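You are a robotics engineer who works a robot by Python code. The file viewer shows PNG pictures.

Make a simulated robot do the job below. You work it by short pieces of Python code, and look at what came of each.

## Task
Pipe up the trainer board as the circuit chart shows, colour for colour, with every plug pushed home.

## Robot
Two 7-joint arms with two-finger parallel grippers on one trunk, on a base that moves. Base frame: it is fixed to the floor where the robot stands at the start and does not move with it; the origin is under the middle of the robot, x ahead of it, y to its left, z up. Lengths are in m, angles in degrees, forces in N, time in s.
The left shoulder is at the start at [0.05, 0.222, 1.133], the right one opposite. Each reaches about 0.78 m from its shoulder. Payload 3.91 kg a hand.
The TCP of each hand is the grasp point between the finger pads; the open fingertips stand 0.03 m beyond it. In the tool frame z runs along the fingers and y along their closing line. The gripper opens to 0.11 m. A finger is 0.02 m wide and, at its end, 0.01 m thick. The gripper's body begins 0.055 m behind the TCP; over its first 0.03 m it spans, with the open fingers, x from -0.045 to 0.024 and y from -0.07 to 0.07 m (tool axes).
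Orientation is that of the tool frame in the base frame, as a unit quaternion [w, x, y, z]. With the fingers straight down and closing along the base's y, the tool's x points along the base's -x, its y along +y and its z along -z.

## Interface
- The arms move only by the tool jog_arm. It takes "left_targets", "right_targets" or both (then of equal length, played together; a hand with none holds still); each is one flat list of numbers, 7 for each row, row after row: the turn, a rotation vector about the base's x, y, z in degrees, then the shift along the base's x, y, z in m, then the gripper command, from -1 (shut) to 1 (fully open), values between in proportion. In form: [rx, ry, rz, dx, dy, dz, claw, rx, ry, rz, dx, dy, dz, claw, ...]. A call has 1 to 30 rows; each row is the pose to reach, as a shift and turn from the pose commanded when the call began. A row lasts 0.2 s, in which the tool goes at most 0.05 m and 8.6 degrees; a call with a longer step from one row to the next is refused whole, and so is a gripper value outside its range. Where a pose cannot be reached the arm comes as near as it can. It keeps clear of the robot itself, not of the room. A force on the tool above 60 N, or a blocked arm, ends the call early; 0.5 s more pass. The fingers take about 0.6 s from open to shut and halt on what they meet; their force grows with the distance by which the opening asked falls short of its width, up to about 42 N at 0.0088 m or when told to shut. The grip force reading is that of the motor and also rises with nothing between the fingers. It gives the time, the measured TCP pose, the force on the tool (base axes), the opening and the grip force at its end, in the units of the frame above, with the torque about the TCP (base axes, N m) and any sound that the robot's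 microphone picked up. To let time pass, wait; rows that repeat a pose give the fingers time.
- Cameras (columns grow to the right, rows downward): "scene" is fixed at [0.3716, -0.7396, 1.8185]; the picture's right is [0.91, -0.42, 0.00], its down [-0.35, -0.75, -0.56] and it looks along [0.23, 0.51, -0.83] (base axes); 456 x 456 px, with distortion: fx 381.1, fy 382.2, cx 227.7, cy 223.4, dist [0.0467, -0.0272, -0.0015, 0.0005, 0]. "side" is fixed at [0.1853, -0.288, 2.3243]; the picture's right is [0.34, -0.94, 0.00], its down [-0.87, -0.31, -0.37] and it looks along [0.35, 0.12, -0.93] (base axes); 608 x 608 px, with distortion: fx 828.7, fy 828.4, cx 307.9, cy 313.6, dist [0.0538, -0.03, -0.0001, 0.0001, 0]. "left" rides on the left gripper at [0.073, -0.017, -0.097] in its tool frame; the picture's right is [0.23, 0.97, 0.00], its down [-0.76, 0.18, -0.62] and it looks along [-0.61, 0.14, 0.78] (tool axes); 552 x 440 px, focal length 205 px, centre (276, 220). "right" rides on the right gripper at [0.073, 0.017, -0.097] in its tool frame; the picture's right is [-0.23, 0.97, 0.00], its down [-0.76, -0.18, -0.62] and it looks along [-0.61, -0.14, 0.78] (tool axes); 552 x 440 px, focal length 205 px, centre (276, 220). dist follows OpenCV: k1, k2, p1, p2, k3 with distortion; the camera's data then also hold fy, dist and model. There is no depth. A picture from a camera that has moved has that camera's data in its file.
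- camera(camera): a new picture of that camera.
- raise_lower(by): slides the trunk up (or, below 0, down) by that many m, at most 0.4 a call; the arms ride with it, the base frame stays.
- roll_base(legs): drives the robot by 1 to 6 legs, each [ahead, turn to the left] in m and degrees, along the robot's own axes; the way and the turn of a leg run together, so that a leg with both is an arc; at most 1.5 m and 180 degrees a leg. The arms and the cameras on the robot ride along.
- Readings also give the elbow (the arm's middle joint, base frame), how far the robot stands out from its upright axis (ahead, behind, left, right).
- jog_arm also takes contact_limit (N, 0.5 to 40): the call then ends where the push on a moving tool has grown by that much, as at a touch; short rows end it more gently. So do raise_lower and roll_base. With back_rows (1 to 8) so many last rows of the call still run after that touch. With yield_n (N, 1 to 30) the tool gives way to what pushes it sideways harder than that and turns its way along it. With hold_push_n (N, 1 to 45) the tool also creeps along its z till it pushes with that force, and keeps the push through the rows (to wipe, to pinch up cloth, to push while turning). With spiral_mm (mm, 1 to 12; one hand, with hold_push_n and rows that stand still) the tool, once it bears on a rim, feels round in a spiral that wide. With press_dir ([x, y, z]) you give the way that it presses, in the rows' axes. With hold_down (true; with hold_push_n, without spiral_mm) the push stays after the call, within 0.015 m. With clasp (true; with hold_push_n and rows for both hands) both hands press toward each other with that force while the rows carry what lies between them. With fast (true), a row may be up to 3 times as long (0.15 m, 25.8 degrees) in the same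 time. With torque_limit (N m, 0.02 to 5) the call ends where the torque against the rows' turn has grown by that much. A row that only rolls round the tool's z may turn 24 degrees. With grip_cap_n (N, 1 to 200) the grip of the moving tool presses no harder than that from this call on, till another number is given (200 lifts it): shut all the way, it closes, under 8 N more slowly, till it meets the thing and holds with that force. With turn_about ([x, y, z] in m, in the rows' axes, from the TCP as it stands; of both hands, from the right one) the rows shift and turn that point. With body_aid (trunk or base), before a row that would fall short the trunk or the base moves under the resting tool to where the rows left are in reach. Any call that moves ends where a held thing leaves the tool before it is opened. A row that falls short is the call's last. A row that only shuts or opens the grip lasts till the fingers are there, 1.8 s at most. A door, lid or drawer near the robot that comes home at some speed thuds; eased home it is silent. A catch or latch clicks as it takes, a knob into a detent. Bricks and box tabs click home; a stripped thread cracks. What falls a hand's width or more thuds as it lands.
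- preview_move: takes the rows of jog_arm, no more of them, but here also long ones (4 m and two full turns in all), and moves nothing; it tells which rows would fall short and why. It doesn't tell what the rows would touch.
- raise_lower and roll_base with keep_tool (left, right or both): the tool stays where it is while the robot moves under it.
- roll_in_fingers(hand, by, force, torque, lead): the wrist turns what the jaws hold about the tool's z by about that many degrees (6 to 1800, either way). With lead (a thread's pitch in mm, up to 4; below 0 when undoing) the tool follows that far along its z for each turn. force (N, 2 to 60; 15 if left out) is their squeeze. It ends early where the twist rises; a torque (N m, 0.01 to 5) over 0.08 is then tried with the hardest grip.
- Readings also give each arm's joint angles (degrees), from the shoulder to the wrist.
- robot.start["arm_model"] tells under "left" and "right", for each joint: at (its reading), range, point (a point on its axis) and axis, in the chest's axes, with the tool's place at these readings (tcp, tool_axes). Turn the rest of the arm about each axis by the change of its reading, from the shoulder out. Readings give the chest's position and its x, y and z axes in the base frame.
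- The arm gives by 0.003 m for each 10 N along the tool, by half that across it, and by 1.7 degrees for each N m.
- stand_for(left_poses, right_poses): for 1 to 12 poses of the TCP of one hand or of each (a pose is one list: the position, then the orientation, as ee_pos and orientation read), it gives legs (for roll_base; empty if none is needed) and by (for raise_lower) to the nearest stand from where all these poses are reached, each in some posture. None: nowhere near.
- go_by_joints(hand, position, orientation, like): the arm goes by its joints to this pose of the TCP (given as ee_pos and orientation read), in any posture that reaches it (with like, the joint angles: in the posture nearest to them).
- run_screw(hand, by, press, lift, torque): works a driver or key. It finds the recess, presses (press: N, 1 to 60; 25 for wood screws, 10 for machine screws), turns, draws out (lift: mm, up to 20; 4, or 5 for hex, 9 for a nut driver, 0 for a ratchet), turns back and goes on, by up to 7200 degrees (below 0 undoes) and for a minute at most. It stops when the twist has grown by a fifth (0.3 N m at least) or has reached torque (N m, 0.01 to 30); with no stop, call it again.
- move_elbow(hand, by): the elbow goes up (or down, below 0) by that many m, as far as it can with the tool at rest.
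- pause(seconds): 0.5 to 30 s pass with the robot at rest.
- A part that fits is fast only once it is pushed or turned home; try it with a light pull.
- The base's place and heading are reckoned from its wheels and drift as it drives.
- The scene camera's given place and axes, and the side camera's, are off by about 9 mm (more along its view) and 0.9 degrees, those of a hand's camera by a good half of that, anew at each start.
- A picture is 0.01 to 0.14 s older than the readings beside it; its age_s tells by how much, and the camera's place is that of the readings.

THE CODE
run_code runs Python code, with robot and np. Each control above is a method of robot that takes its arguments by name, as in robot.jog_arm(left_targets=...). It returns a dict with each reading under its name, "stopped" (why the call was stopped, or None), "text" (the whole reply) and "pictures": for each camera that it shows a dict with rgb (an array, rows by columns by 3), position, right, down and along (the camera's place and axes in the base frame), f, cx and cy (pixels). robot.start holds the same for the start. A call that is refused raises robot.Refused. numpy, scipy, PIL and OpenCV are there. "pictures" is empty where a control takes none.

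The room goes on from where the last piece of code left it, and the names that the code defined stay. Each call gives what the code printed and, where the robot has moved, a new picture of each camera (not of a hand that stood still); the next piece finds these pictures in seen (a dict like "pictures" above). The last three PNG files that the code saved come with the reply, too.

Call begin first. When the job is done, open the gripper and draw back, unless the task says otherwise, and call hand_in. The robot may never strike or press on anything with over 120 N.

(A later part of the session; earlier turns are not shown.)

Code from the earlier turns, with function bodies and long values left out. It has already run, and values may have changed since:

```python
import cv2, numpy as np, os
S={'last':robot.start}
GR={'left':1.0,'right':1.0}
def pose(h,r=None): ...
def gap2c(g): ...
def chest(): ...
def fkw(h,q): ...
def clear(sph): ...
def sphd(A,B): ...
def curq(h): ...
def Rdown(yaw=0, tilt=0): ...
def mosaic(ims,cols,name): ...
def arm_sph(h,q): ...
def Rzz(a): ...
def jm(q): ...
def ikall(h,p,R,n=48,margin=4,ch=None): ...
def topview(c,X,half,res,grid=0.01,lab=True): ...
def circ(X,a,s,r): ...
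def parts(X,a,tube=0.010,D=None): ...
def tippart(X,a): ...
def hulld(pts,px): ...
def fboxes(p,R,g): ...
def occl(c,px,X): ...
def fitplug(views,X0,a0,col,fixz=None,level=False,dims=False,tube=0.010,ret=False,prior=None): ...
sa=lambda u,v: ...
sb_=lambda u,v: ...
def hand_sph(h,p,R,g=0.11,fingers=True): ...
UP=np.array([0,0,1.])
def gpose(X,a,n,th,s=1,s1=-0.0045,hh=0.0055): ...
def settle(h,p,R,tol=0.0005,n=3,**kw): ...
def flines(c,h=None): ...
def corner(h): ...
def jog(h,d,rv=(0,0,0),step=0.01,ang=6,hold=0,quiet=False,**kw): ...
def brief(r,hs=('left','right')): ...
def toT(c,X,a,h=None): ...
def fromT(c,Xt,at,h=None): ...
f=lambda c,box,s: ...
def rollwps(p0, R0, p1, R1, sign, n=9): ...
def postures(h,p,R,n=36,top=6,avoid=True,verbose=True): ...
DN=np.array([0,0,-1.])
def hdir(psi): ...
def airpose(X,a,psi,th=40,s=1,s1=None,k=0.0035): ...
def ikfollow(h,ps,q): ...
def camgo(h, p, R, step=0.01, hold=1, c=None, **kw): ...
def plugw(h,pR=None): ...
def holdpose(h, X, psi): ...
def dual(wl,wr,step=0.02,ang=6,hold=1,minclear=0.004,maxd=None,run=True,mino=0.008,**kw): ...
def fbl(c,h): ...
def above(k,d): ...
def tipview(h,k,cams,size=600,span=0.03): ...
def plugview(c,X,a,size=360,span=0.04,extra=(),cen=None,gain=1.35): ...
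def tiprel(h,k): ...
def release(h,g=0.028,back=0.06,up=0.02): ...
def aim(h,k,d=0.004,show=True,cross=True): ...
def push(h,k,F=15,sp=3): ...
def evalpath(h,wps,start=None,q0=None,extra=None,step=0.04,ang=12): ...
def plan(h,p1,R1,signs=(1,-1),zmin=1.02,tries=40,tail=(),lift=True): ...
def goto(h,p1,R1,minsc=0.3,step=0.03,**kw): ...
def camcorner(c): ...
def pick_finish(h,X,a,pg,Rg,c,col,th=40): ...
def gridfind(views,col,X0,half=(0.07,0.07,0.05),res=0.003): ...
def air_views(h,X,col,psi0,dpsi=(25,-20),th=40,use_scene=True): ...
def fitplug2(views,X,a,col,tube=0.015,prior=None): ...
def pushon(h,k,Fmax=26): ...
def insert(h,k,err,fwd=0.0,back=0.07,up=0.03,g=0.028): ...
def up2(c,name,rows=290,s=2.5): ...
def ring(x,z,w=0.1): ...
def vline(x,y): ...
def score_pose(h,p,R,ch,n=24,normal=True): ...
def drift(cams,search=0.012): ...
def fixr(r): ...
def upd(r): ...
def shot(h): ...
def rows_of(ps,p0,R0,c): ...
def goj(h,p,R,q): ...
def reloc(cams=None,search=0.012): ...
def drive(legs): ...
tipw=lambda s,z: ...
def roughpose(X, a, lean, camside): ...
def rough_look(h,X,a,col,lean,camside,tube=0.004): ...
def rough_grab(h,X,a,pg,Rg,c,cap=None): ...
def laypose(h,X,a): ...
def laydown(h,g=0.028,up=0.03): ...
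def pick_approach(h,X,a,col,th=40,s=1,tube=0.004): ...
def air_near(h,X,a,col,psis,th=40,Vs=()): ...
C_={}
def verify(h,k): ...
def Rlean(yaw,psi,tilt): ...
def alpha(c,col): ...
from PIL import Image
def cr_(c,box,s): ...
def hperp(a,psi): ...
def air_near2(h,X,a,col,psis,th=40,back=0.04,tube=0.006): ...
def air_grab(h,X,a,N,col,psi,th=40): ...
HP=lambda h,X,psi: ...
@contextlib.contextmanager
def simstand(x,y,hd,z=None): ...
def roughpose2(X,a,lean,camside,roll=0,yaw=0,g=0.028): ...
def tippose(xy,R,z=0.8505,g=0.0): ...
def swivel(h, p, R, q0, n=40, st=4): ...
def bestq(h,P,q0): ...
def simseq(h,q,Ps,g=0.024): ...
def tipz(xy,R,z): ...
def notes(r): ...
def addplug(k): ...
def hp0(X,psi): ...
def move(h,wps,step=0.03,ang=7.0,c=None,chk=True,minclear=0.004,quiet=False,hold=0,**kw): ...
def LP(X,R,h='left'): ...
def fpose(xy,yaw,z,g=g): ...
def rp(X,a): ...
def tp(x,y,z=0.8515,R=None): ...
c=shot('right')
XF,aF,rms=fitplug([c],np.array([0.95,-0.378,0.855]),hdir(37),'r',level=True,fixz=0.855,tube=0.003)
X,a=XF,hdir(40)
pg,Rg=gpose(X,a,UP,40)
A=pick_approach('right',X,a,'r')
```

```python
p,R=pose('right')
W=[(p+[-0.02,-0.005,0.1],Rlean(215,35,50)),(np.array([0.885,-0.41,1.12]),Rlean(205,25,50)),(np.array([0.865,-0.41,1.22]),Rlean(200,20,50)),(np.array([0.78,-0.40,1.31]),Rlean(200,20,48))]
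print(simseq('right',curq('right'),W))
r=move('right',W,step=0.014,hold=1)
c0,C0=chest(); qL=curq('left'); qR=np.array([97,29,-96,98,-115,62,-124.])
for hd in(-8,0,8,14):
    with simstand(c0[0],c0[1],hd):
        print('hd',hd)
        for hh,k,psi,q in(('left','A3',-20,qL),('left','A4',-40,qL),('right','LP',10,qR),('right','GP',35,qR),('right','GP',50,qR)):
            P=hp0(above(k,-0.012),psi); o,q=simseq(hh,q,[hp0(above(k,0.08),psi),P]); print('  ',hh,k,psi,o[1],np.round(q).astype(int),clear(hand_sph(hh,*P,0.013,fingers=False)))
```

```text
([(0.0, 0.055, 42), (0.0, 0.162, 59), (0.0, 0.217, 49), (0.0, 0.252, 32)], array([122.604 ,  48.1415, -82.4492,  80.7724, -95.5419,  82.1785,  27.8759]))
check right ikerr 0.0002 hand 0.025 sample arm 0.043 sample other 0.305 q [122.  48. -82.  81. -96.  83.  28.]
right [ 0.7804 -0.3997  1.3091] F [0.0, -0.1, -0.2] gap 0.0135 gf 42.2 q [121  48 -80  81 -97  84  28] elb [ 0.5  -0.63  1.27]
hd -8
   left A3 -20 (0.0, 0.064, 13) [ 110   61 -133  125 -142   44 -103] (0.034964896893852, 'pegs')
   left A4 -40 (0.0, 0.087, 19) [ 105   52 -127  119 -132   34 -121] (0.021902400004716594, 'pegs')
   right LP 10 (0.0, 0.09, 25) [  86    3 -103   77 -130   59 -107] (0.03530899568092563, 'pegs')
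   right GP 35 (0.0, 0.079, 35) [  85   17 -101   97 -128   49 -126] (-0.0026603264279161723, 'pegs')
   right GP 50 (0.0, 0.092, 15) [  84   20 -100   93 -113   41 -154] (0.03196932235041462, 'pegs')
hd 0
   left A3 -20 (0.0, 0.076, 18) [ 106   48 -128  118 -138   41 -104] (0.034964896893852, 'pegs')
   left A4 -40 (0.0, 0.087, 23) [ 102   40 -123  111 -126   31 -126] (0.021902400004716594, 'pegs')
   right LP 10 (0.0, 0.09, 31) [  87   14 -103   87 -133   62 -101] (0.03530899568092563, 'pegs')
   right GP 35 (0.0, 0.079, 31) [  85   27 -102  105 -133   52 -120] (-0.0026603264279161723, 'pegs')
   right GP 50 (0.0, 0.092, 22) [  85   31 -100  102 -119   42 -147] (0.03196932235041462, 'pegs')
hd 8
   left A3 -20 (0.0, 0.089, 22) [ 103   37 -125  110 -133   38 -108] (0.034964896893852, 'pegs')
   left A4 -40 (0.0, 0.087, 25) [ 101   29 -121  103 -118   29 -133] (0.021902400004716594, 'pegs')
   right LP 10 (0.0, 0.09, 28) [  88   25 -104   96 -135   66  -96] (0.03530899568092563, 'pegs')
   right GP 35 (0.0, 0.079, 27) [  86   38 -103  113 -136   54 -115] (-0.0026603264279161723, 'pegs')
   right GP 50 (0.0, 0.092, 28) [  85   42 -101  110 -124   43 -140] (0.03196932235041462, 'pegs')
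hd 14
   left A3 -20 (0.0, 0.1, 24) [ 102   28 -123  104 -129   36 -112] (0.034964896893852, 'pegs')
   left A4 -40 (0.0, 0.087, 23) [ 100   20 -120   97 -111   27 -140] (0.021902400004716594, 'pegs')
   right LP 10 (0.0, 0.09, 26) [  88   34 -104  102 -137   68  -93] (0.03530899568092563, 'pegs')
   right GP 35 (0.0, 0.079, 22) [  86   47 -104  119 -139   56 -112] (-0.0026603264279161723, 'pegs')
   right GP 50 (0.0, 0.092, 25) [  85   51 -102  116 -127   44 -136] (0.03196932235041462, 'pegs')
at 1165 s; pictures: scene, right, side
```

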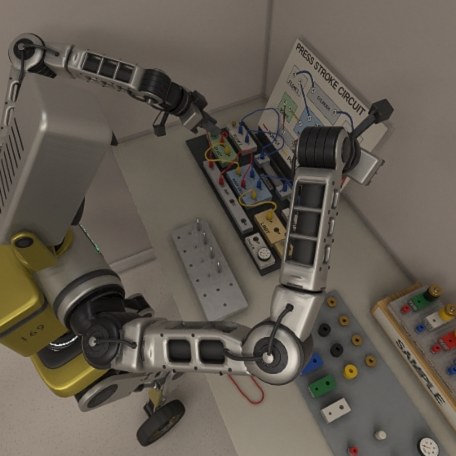

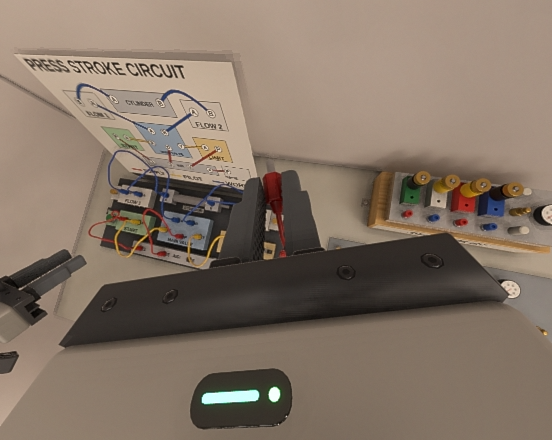

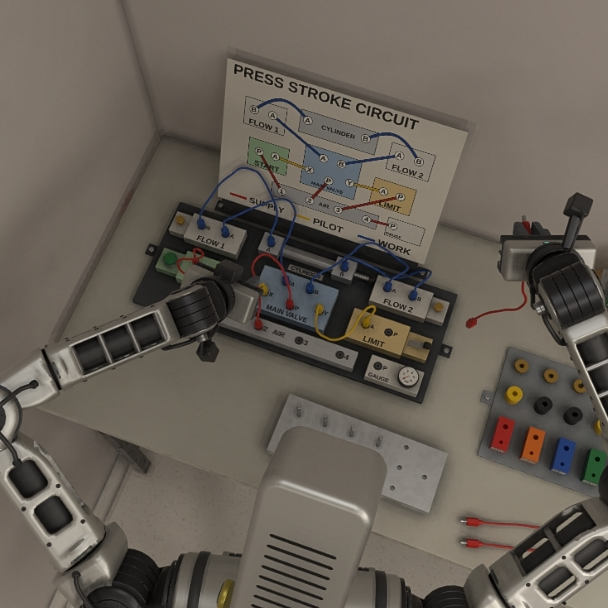

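```python
goto('right',np.array([0.68,-0.21,1.32]),Rdown(38,40),signs=(-1,),step=0.015,lift=False)
upd(robot.pause(seconds=2.0))
cs=[shot('scene'),shot('side'),shot('left')]
X,sc=gridfind(cs,'r',plugw('right')[0]+[0.03,0,-0.235],half=(0.08,0.08,0.06)); print(plugw('right'),X,sc)
```

```text
plan right 0.96 {'q': array([ 124,   26,  -77,   79,  -86,   88, -146]), 'hand': 0.204, 'arm': 0.274, 'other': 0.146, 'body': 0.185, 'jm': 26, 'sg': -1}
right [ 0.6788 -0.2097  1.321 ] F [-0.2, -0.5, -0.2] gap 0.0135 gf 42.6 q [ 124   25  -78   78  -86   88 -146] elb [ 0.52 -0.52  1.31]
(array([ 0.6956, -0.1972,  1.2996]), array([ 0.001, -0.003, -1.   ])) [ 0.7416 -0.2232  1.1156] 0.3512501149923594
at 1179 s; pictures: scene, right, side
```

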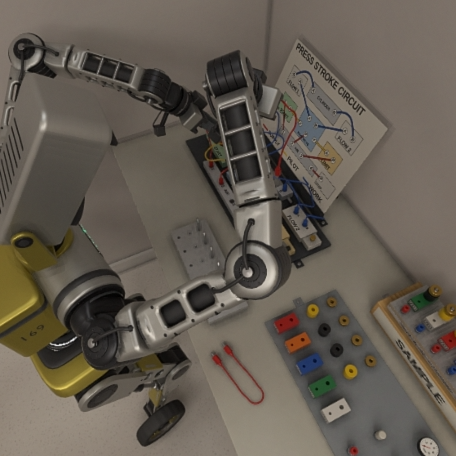

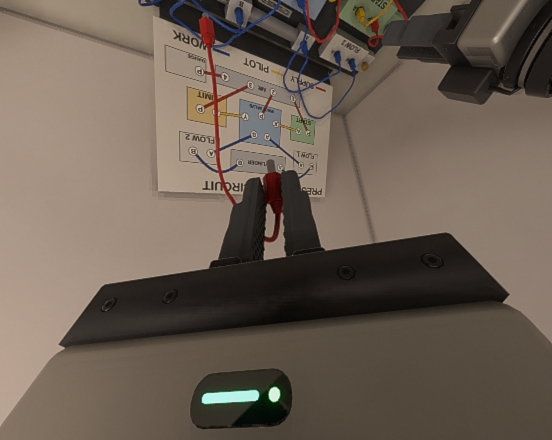

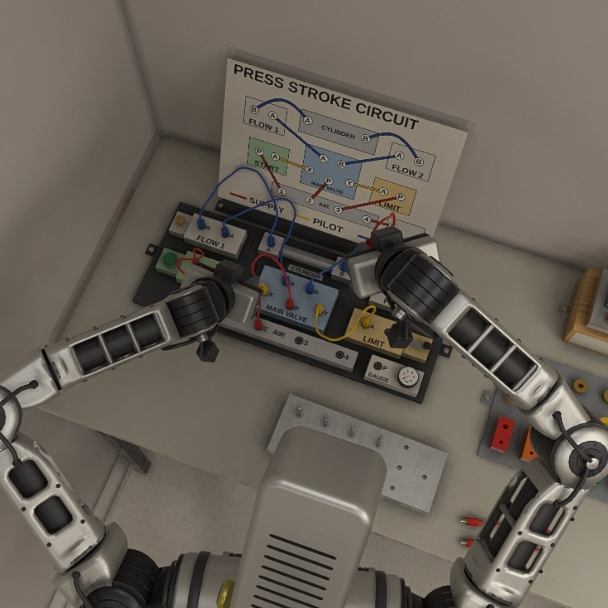

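```python
jog('right',[-0.035,0.05,0.0],step=0.008,hold=1,quiet=True); upd(robot.pause(seconds=2.0))
cs=[shot('scene'),shot('side'),shot('right')]
X,sc=gridfind(cs,'r',plugw('right')[0]+[0.06,-0.01,-0.21],half=(0.06,0.06,0.05)); print(X,sc)
GR['left']=gap2c(0.045)
X,a,Vs=air_views('left',X,'r',-22,dpsi=(24,),use_scene=True)
for psi in(-35,-15,8):
    p,R=airpose(X,a,psi,40); print(psi,evalpath('left',[(p-0.04*hperp(a,psi),R),(p,R)]))
```

```text
[ 0.7061 -0.1677  1.1095] 0.3402500898755923
plan left 0.99 {'q': array([ 131,   34, -110,  114,  -86,   51, -131]), 'hand': 0.181, 'arm': 0.071, 'other': 0.066, 'body': 0.154, 'jm': 30, 'sg': 1}
left [ 0.5997 -0.1258  1.1408] F [0.3, 0.5, 0.6] gap 0.0446 gf 0.0 q [ 131   33 -110  114  -86   52 -131] elb [0.32 0.16 1.32]
grid [ 0.7051 -0.1657  1.1105] 0.7737033189226816
[ 0.709  -0.1676  1.1071] [ 0.4334 -0.0514 -0.8997] 0.2715849008777589
-35 (np.float64(0.9644036016256909), {'q': array([ 125,   26, -121,  107, -134,   23, -113]), 'hand': 0.14, 'arm': 0.09, 'other': 0.059, 'body': 0.126, 'jm': 24})
-15 (np.float64(0.9683741878320027), {'q': array([ 127,   19, -122,  110, -142,   43,  -81]), 'hand': 0.113, 'arm': 0.135, 'other': 0.062, 'body': 0.122, 'jm': 16})
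8 (np.float64(0.969998300542894), {'q': array([ 131,    6, -123,  106, -130,   59,  -59]), 'hand': 0.118, 'arm': 0.191, 'other': 0.052, 'body': 0.112, 'jm': 24})
at 1189 s; pictures: scene, right, left, side, a.png
```

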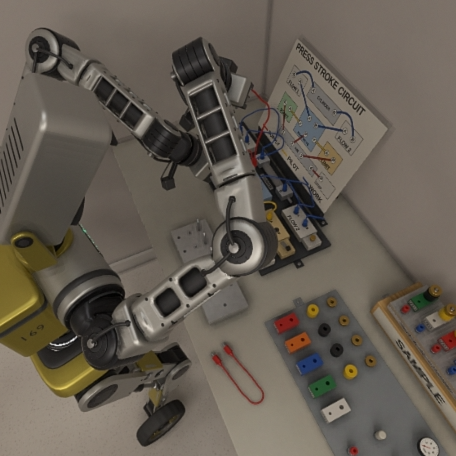

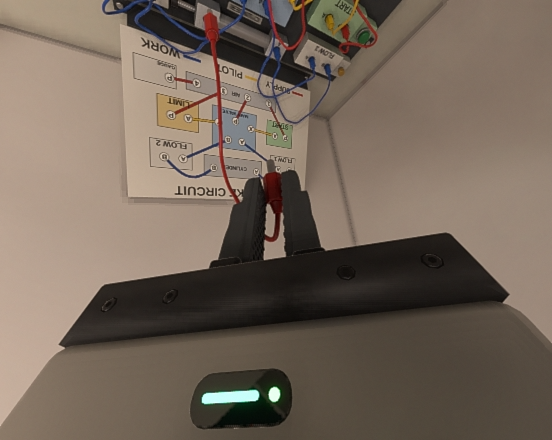

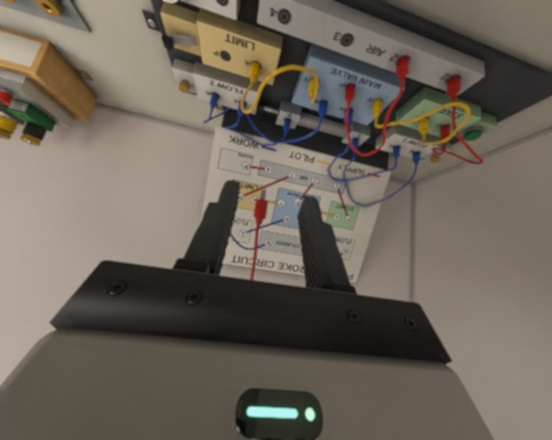

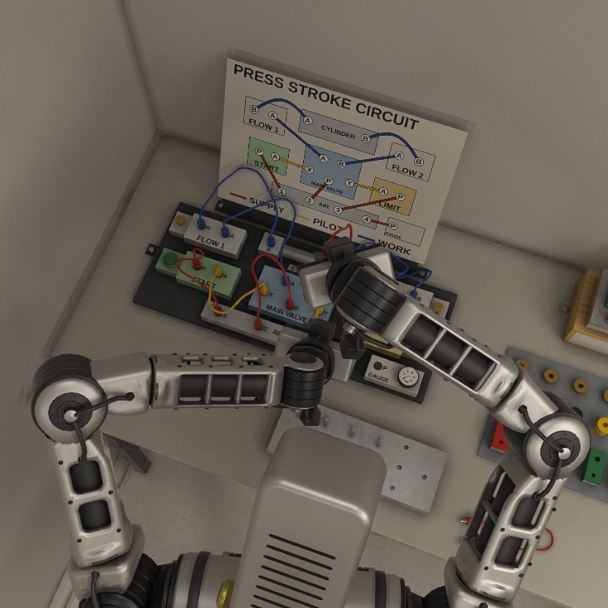

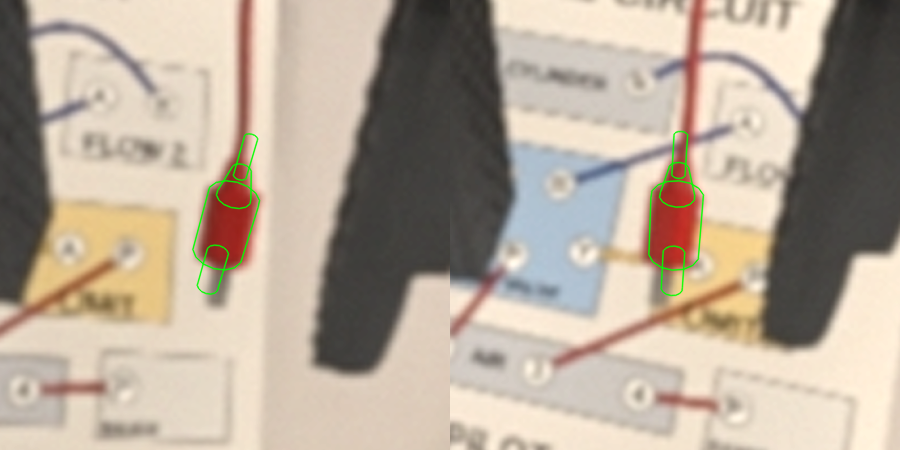

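```python
X,a,rms=fitplug2(Vs,np.array([0.706,-0.166,1.108]),DN,'r',tube=0.01); print(X,a,rms)
for psi in(-35,-15,5):
    p,R=airpose(X,DN,psi,40); print(psi,evalpath('left',[(p-0.04*hdir(psi),R),(p,R)]))
N=[]
for psi in (3,-36):
    p,R=airpose(X,DN,psi,42); move('left',[(p-0.04*hdir(psi),R)],hold=2,step=0.02,quiet=True); N.append(shot('left'))
for i in range(2): X,a,rms=fitplug2(N+Vs,X,a,'r',tube=0.008); print(X,a,rms)
mosaic([plugview(c,X,a,400) for c in N],2,'a.png')
```

```text
[ 0.7048 -0.1671  1.1079] [-0.0153 -0.0049 -0.9999] 0.1447833290778926
-35 (np.float64(0.34518328370219), {'q': array([ 118,   22, -105,   88,  -76,   49, -162]), 'hand': 0.185, 'arm': 0.107, 'other': 0.013, 'body': 0.135, 'jm': 10})
-15 (np.float64(0.33848937041427896), {'q': array([ 124,   16, -111,   92,  -87,   51, -129]), 'hand': 0.185, 'arm': 0.144, 'other': 0.012, 'body': 0.139, 'jm': 35})
5 (np.float64(0.5014102725328513), {'q': array([ 128,    7, -114,   89,  -90,   60, -105]), 'hand': 0.186, 'arm': 0.19, 'other': 0.018, 'body': 0.127, 'jm': 30})
[ 0.7029 -0.1672  1.1084] [ 0.0031 -0.0007 -1.    ] 0.15049693427516145
[ 0.7029 -0.1672  1.1084] [ 0.0008 -0.0012 -1.    ] 0.14962545060860297
at 1192 s; pictures: scene, left, side, a.png
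```

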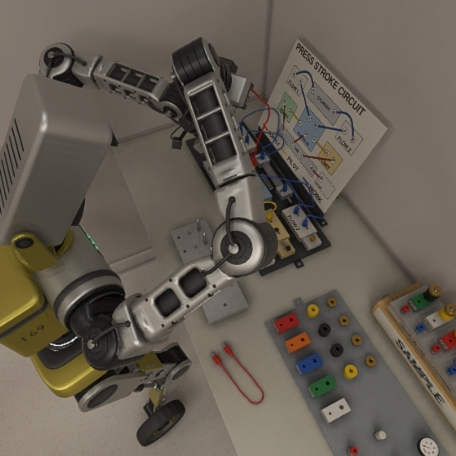

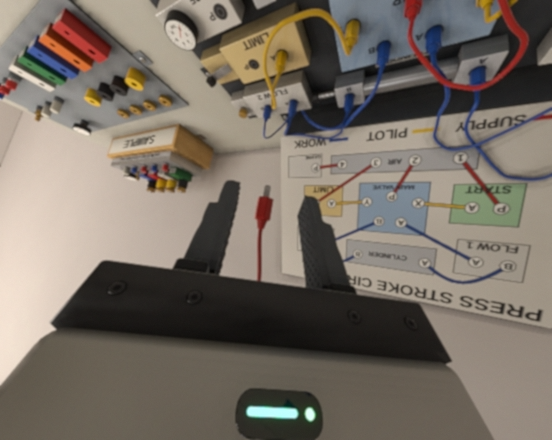

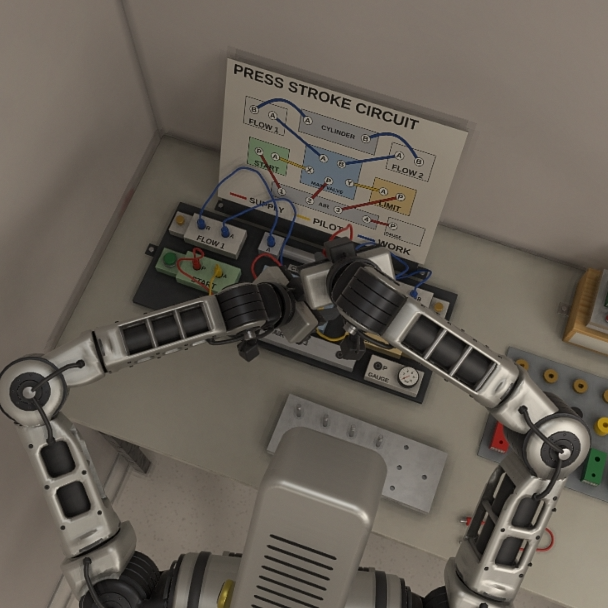

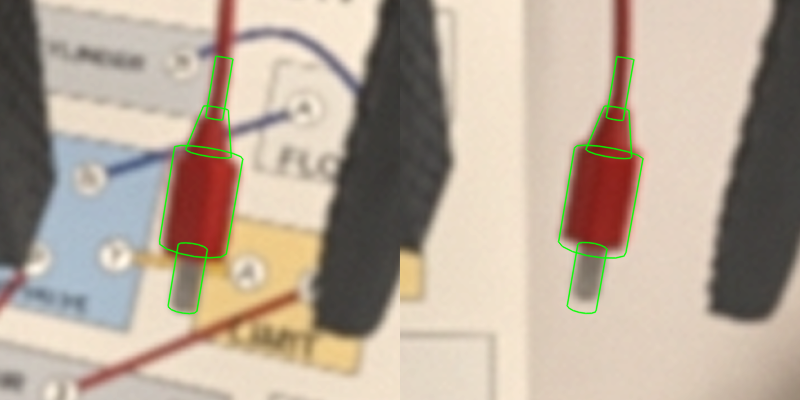

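```python
for psi in(-25,-10):
    p,R=airpose(X,a,psi,44); print(psi,evalpath('left',[(p-0.04*hdir(psi),R),(p,R)]),sphd(np.vstack([hand_sph('left',p,R,0.045)]),np.array([np.r_[plugw('right')[0]+[0,0,-0.018],0.004]])))
air_grab('left',X,a,N,'r',-22,th=44)
```

```text
-25 (np.float64(0.5238722102321192), {'q': array([ 123,   21, -111,   95,  -87,   43, -140]), 'hand': 0.186, 'arm': 0.118, 'other': 0.019, 'body': 0.177, 'jm': 32}) 0.017255068580919464
-10 (np.float64(0.582057309657703), {'q': array([ 128,   15, -115,   96,  -94,   48, -116]), 'hand': 0.186, 'arm': 0.116, 'other': 0.021, 'body': 0.148, 'jm': 30}) 0.02007510520894675
off [-0.118  -0.9986 -1.0899] [ 0.7026 -0.1676  1.1084] [ 0.003   0.0031 -1.    ] 0.1465542517156143
held [0.0017 0.     0.0261] [0.6943 0.0057 0.7196] 0.104 corner s 0.0085
held [0.0018 0.0003 0.0276] [0.6951 0.0034 0.7189] corner s 0.0074
left [ 0.6864 -0.1602  1.1297] F [-0.4, 0.0, 0.5] gap 0.0131 gf 41.6 q [ 124   20 -111   96  -90   45 -134] elb [0.38 0.1  1.31]
at 1196 s; pictures: scene, left, side, b.png
```

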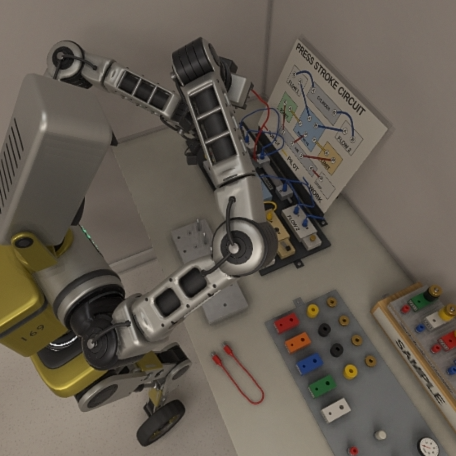

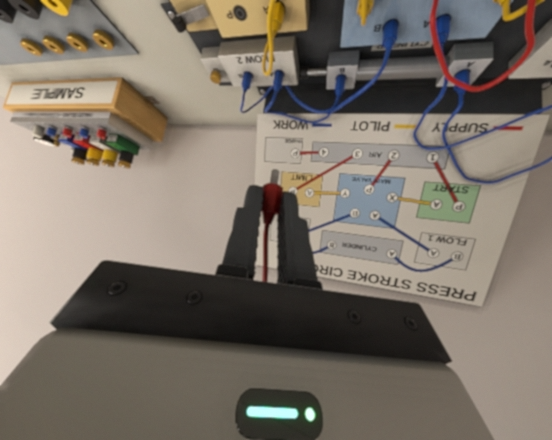

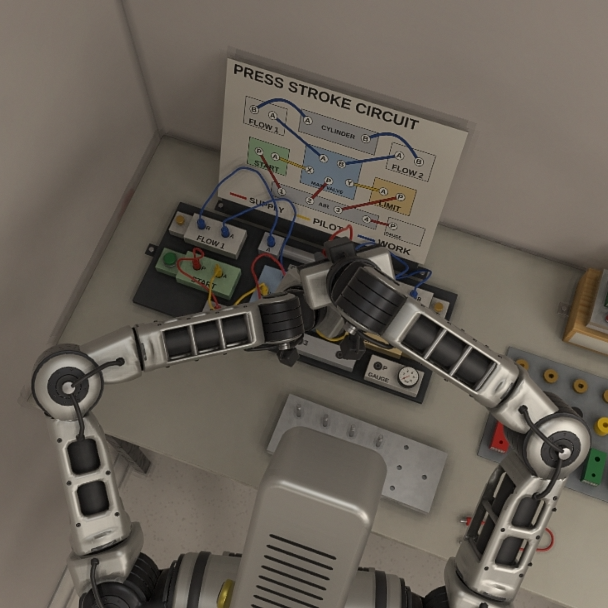

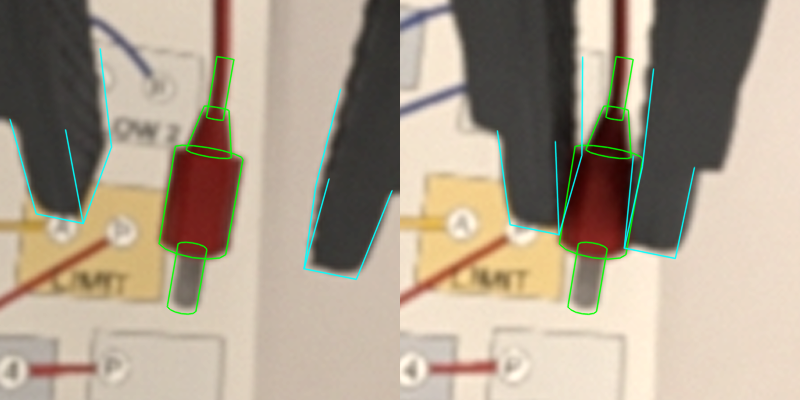

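```python
WR=[HP('right',(0.665,-0.20,1.30),38),HP('right',(0.67,-0.275,1.23),35),HP('right',(0.69,-0.29,1.12),28),HP('right',(0.71,-0.275,1.02),24),HP('right',(0.725,-0.262,0.95),22)]
WL=[HP('left',(0.73,-0.16,1.12),-22),HP('left',(0.76,-0.135,1.12),-22),HP('left',(0.74,-0.115,1.10),-22),HP('left',(0.70,-0.105,1.05),-22),HP('left',(0.685,-0.10,1.02),-22)]
r=dual(WL,WR,step=0.016,maxd=0.21)
try: reloc()
except Exception as e: print('reloc',e)
```

```text
dual ikerr 0.0002 hand 0.041 right ctlR arm 0.092 left lwall between 0.019 dist [0.199 0.181] [ 117   32 -119  106 -106   37 -128] [  90   43  -98  113 -131   66 -108]
left [ 0.6677 -0.0923  1.0407] F [0.0, -0.9, -0.5] gap 0.0131 gf 41.5 q [ 117   32 -119  106 -107   37 -128] elb [0.36 0.16 1.27]
right [ 0.7067 -0.2712  0.9705] F [0.2, 0.5, 0.2] gap 0.0135 gf 41.9 q [  91   44  -98  112 -130   66 -109] elb [ 0.54 -0.6   1.16]
drift n 8 shift mm [ 0.5436 -1.8396] turn 0.08 res [3.1 2.9 2.4 2.3 2.  3.5 2.8 2.5]
at 1204 s; pictures: scene, right, left, side
```

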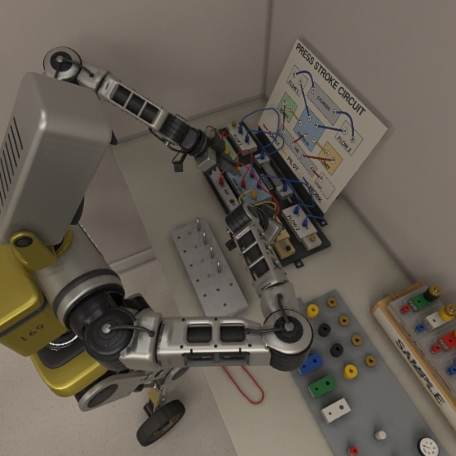

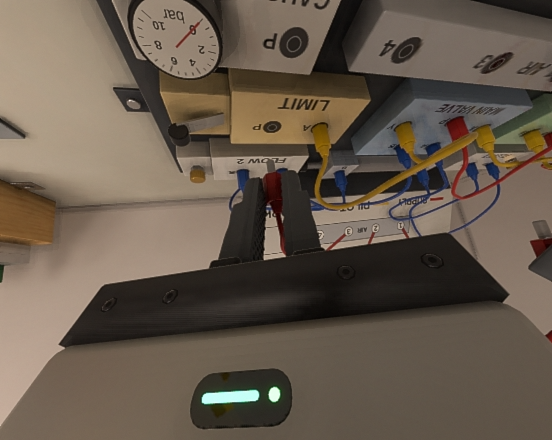

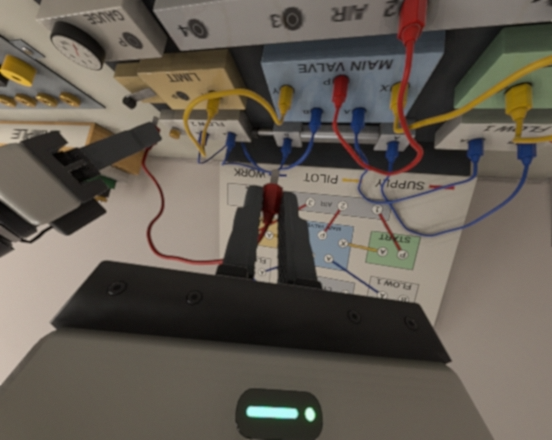

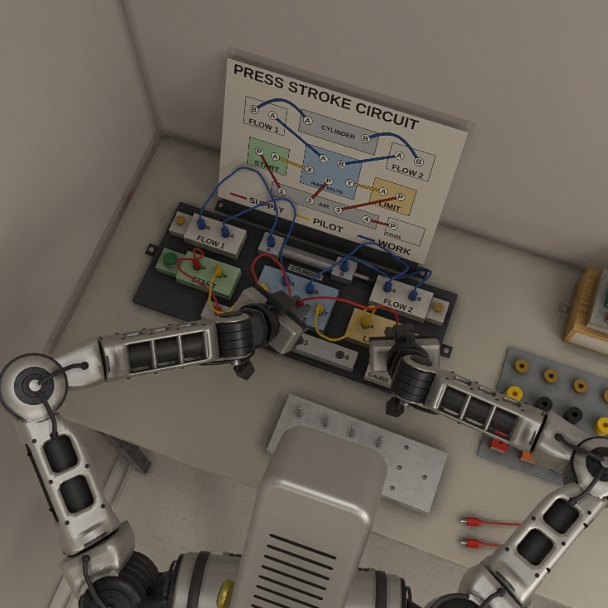

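```python
r=dual([HP('left',(0.69,-0.105,1.005),-22)],[HP('right',above('LP',0.01),20)],step=0.008,maxd=0.2,contact_limit=4)
err=aim('right','LP')
```

```text
dual ikerr 0.0001 hand 0.021 right ctlR arm 0.095 left lwall between 0.072 dist [0.182 0.18 ] [ 114   31 -119  105 -110   36 -127] [  87   39 -100  105 -135   64 -106]
left [ 0.6712 -0.0994  1.0265] F [0.0, -0.2, -0.5] gap 0.0131 gf 42.1 q [ 114   31 -119  105 -110   36 -126] elb [0.37 0.15 1.26]
right [ 0.7249 -0.2594  0.9412] F [-0.4, 0.3, 0.0] gap 0.0135 gf 42.5 q [  87   39  -99  106 -135   64 -105] elb [ 0.55 -0.58  1.14]
port seen off [-0.2896  0.522   0.    ] 0.83
shift [-0.0617 -0.4266 -7.9147] axis [ 0.0031  0.0042 -1.    ]
at 1206 s; pictures: scene, right, left, side, a.png
```

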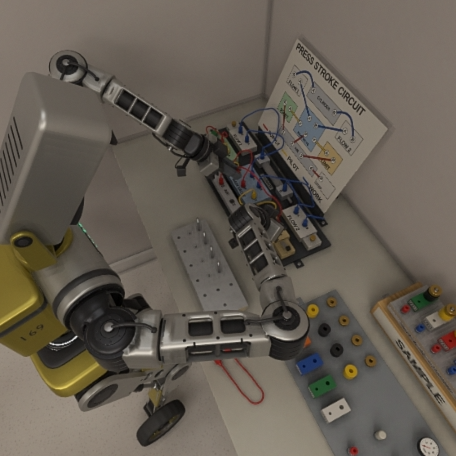

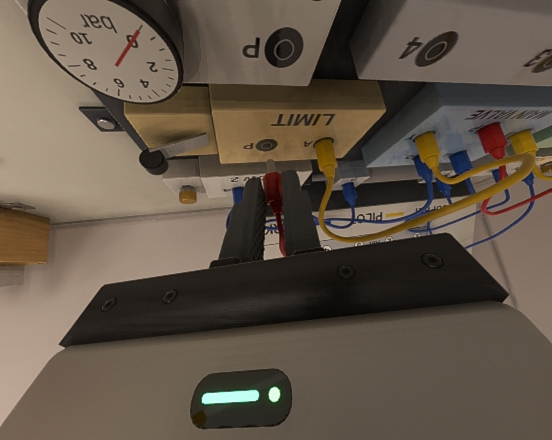

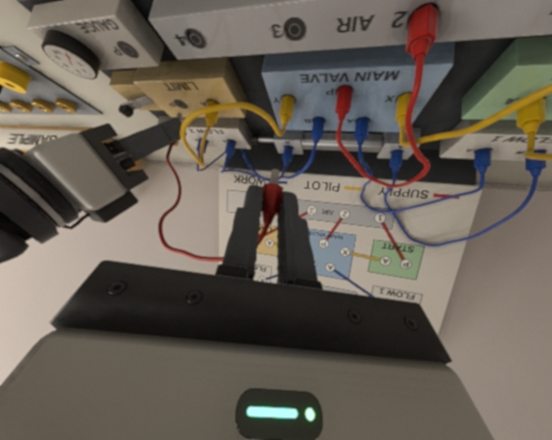

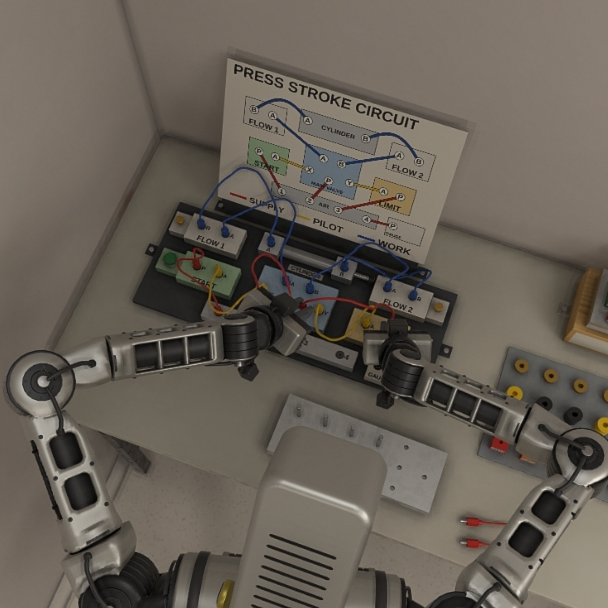

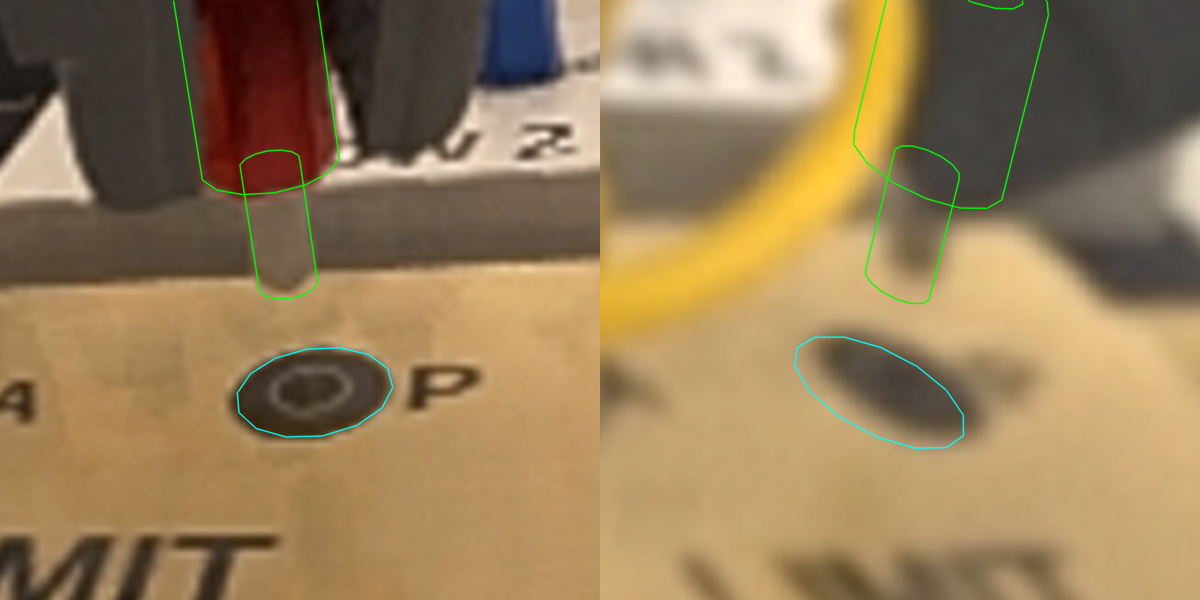

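```python
insert('right','LP',err,fwd=-0.0003,back=0.07,up=0.03,g=0.026)
addplug('LP')
```

```text
start [-0.3928 -0.3989  2.4253]
NOTE ['the right tool went since the first touch: [-0.0006, -0.0002, -0.0103]', 'heard: snap', 'stopped in row 10 (right hand): it sank and bears again, or is held from two sides; the commanded pose is now the measured one']
after push [ -0.6301   0.0733 -11.3457] [-0.5, 1.0, -4.7] 0.0135
verify LP: depth -11.3, pushed -10.8 at 16.2 N, pulled -10.7 at -2.9 N
at 1220 s; pictures: scene, right, side
```

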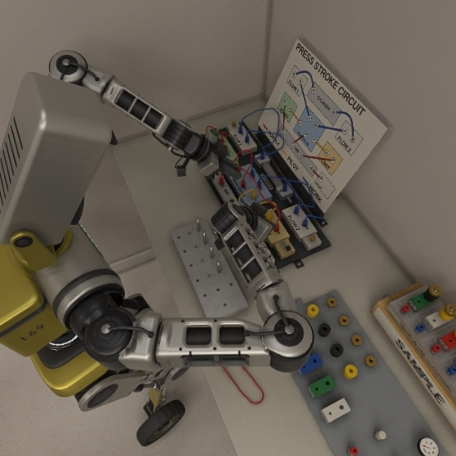

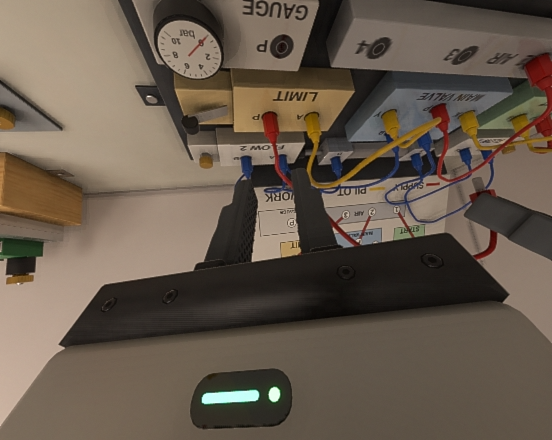

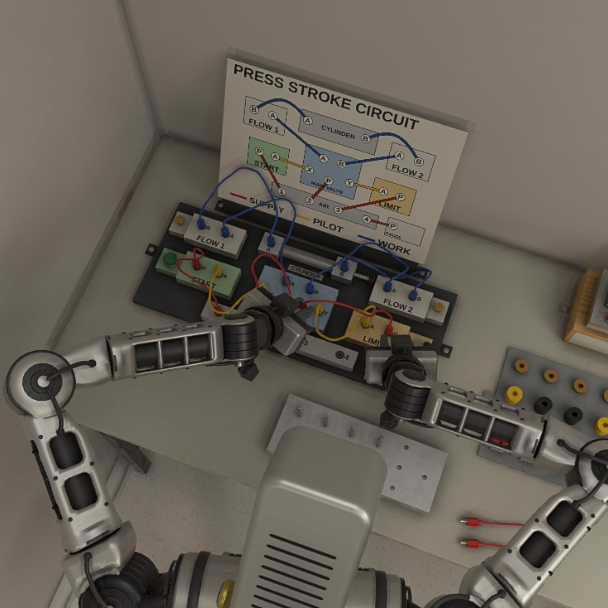

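```python
pr_,Rr=pose('right')
move('right',[(pr_+[-0.005,-0.01,0.03],Rr),(np.array([0.68,-0.30,1.03]),Rdown(48,40))],quiet=True)
W=[HP('left',(0.665,-0.105,0.975),-8),HP('left',(0.66,-0.103,0.935),-5),HP('left',above('A3',0.01),-5)]
r=move('left',W,step=0.01,hold=1,contact_limit=4)
err=aim('left','A3')
```

```text
check left ikerr 0.0002 hand 0.024 pegs arm 0.099 pegs other 0.091 q [ 102.   26. -120.  109. -138.   51.  -90.]
left [ 0.6552 -0.0988  0.9391] F [-0.3, 0.3, -0.5] gap 0.013 gf 42.3 q [ 102   26 -120  109 -139   51  -90] elb [0.4  0.14 1.2 ]
port seen off [ 0.8258 -0.5427  0.    ] 0.52
shift [-1.6989 -2.481  -5.4732] axis [-0.0017  0.0027 -1.    ]
at 1226 s; pictures: scene, right, left, side, a.png
```

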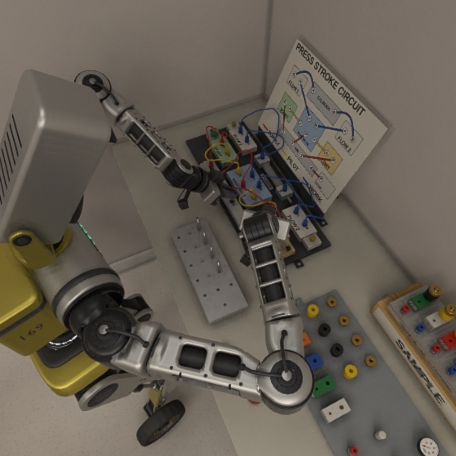

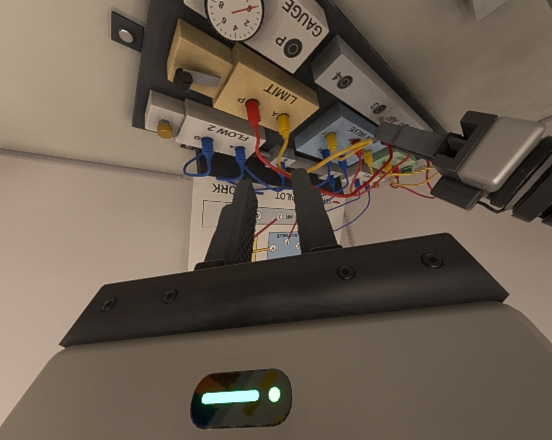

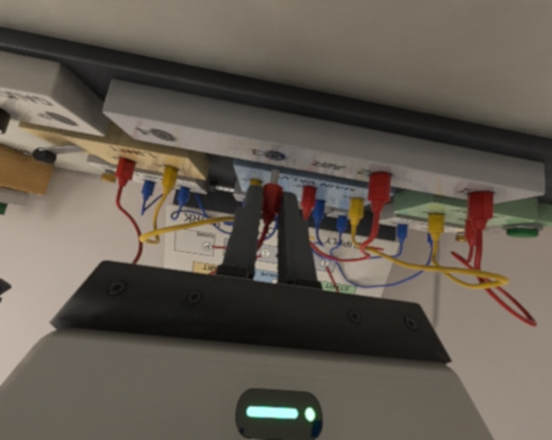

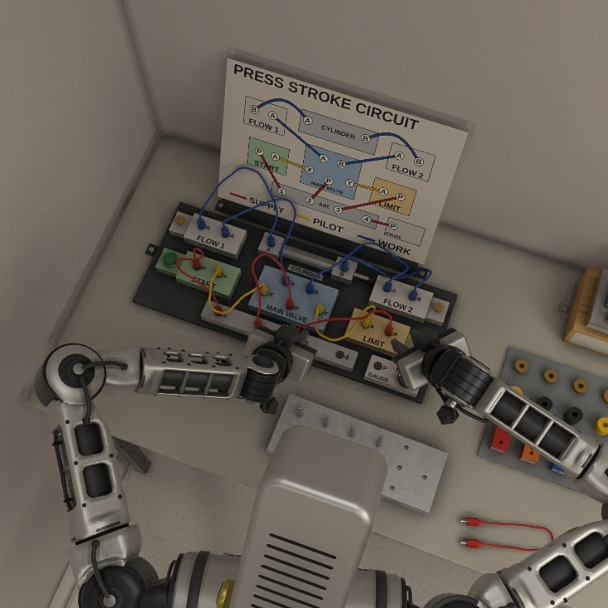

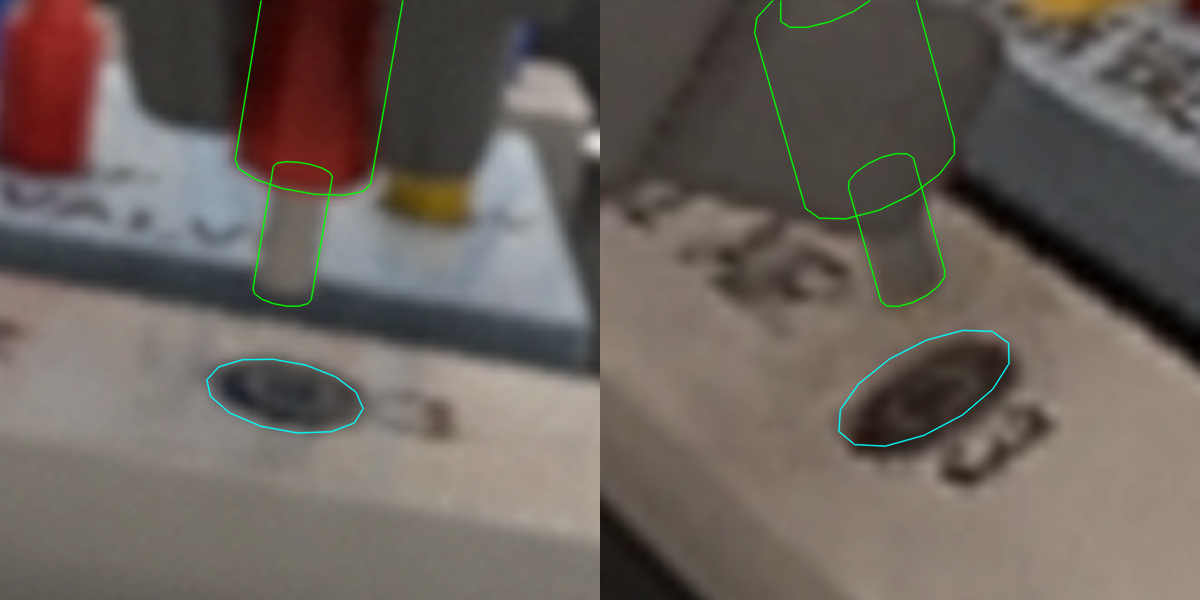

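```python
P=HP('left',above('A3',-0.013),-5)
cl_=[clear(hand_sph('left',P[0]-d*P[1][:,2]+[0,0,u],P[1],0.013,fingers=False)) for d,u in((0,0),(0.02,0),(0.04,0.02),(0.06,0.04))]; print(cl_)
if min(c_[0] for c_ in cl_)>0.008:
    insert('left','A3',err,fwd=0.0003,back=0.06,up=0.04,g=0.026); addplug('A3')
```

```text
[(0.020016852648480302, 'pegs'), (0.02746234669188379, 'pegs'), (0.05119962935440764, 'pegs'), (0.08305369920629584, 'pegs')]
start [ 0.0228 -1.4806  1.228 ]
NOTE ['the left tool went since the first touch: [0.0001, -0.0002, -0.0065]', 'heard: snap', 'stopped in row 10 (left hand): it sank and bears again, or is held from two sides; the commanded pose is now the measured one']
after push [  0.7676  -1.144  -12.0085] [0.0, -0.5, -2.0] 0.0129
verify A3: depth -12.0, pushed -11.6 at 17.4 N, pulled -12.7 at -3.8 N
at 1248 s; pictures: scene, left, side
```

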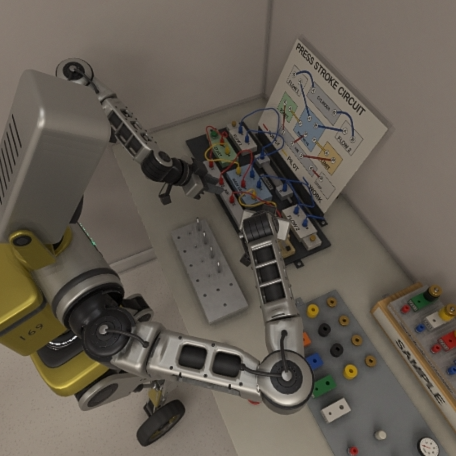

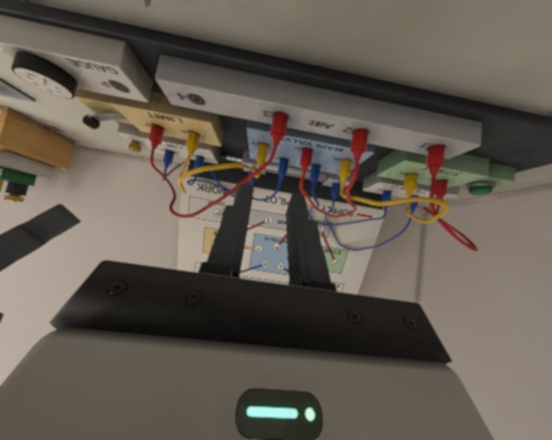

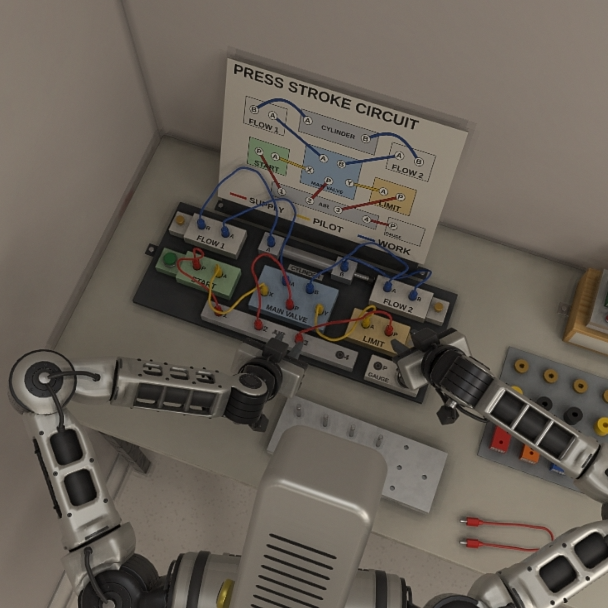

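```python
pl,Rl=pose('left')
move('left',[(pl+[-0.005,0,0.06],Rl),(np.array([0.64,-0.06,1.13]),Rdown(-10,40))],quiet=True)
pr_,Rr=pose('right'); move('right',[(pr_+[0,-0.02,0.08],Rdown(35,35))],quiet=True)
c2=shot('side'); X4,a4,rms=fitplug([c2],*C_['R4a'],'r',level=True,fixz=0.855,tube=0.004); print(X4,a4,rms)
pg,Rg=gpose(X4,a4,UP,40); print(clear(hand_sph('right',pg,Rg,0.028,fingers=False)))
c0,C0=chest(); hd0=np.degrees(np.arctan2(C0[1,0],C0[0,0]))
for back in(0,0.1):
  for hd in(-5,-15,-25,-35):
    with simstand(*(c0[:2]-back*hdir(hd0)[:2]),hd):
        L=[(min(clear(arm_sph('right',q))[0]/0.04,jm(q)/15),q) for q in ikall('right',pg,Rg,16) if q[2]<-60 and q[5]>0 and q[1]<80]
        if L:
            s,q=max(L,key=lambda t:t[0]); print(back,hd,'%.2f'%s,np.round(q).astype(int),np.round(fkw('right',q)[2][3],2))
        else: print(back,hd,None)
```

```text
[ 0.4729 -0.4975  0.855 ] [-0.284   0.9588  0.    ] 0.11256752653921
(0.02293908571557905, 'tray')
0 -5 2.24 [  70   70  -97  103  -48   64 -100] [ 0.29 -0.78  1.12]
0 -15 2.24 [ 69  55 -93  94 -51  70 -98] [ 0.27 -0.76  1.09]
0 -25 2.24 [ 69  39 -89  84 -54  77 -98] [ 0.25 -0.74  1.07]
0 -35 2.24 [  82   21 -110   71  -38   75 -109] [ 0.26 -0.71  1.11]
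0.1 -5 2.24 [  73   53  -95   82  -45   70 -100] [ 0.27 -0.76  1.1 ]
0.1 -15 2.24 [  72   36  -91   69  -49   77 -100] [ 0.25 -0.73  1.08]
0.1 -25 2.24 [  81   16 -109   53  -33   79 -110] [ 0.26 -0.69  1.11]
0.1 -35 1.17 [  71   -5  -80   26  -63   97 -112] [ 0.24 -0.62  1.07]
at 1251 s; pictures: scene, right, left, side
```

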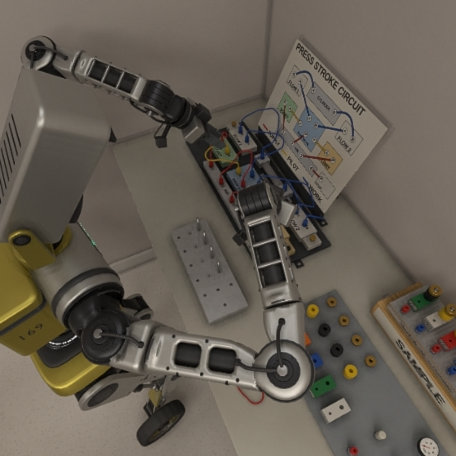

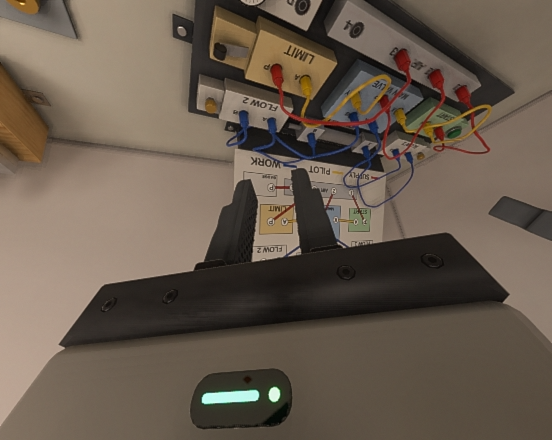

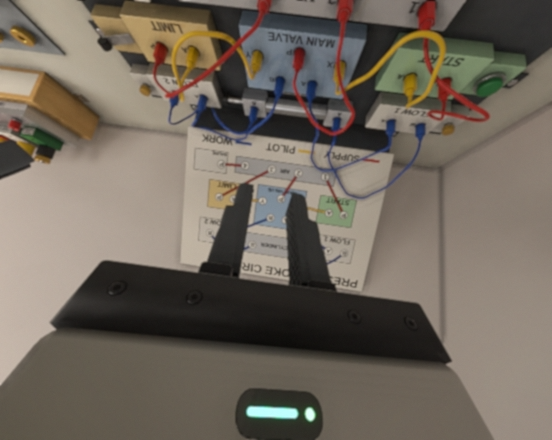

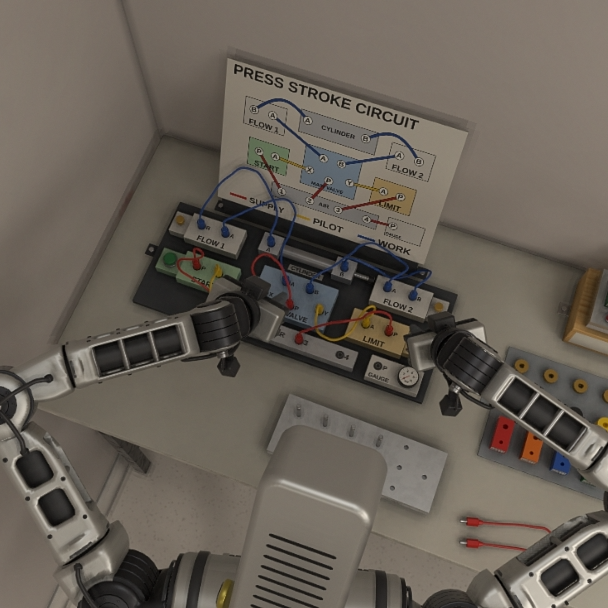

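```python
r=drive([[0,-29]])
try: reloc()
except Exception as e: print('reloc',e)
print(pose('right')[0],S['last']['right_elbow'])
goto('right',np.array([0.58,-0.55,1.15]),Rdown(-50,10),signs=(1,),lift=False); v1=shot('right')
move('right',[(np.array([0.52,-0.66,1.15]),Rdown(-85,10))],hold=1); v2=shot('right')
mosaic([v1['rgb'],v2['rgb']],2,'a.png')
```

```text
[0.17, -0.2642, -14.6] [0.54, 0.293, 0.456, 0.516] [ 0.1696 -0.2673  1.1614]
drift n 1 shift mm [-1.4966 -5.5794] turn 0.00 res [0.]
[ 0.5887 -0.5642  1.1111] [ 0.274  -0.7697  1.2121]
plan right 0.97 {'q': array([114,  34, -90,  91, -80, 103, -88]), 'hand': 0.205, 'arm': 0.314, 'other': 0.112, 'body': 0.216, 'jm': 12, 'sg': 1}
right [ 0.58   -0.5488  1.1497] F [0.5, -0.1, -0.3] gap 0.0261 gf 0.0 q [114  34 -90  92 -80 103 -87] elb [ 0.35 -0.71  1.27]
check right ikerr 0.0000 hand 0.238 tray arm 0.334 table other 0.127 q [118.  51. -94.  97. -80. 110. -65.]
right [ 0.5198 -0.6597  1.1499] F [0.3, -0.2, -0.2] gap 0.0261 gf 0.0 q [ 124   51 -102   96  -76  106  -67] elb [ 0.27 -0.75  1.27]
at 1258 s; pictures: scene, right, left, side, a.png
```

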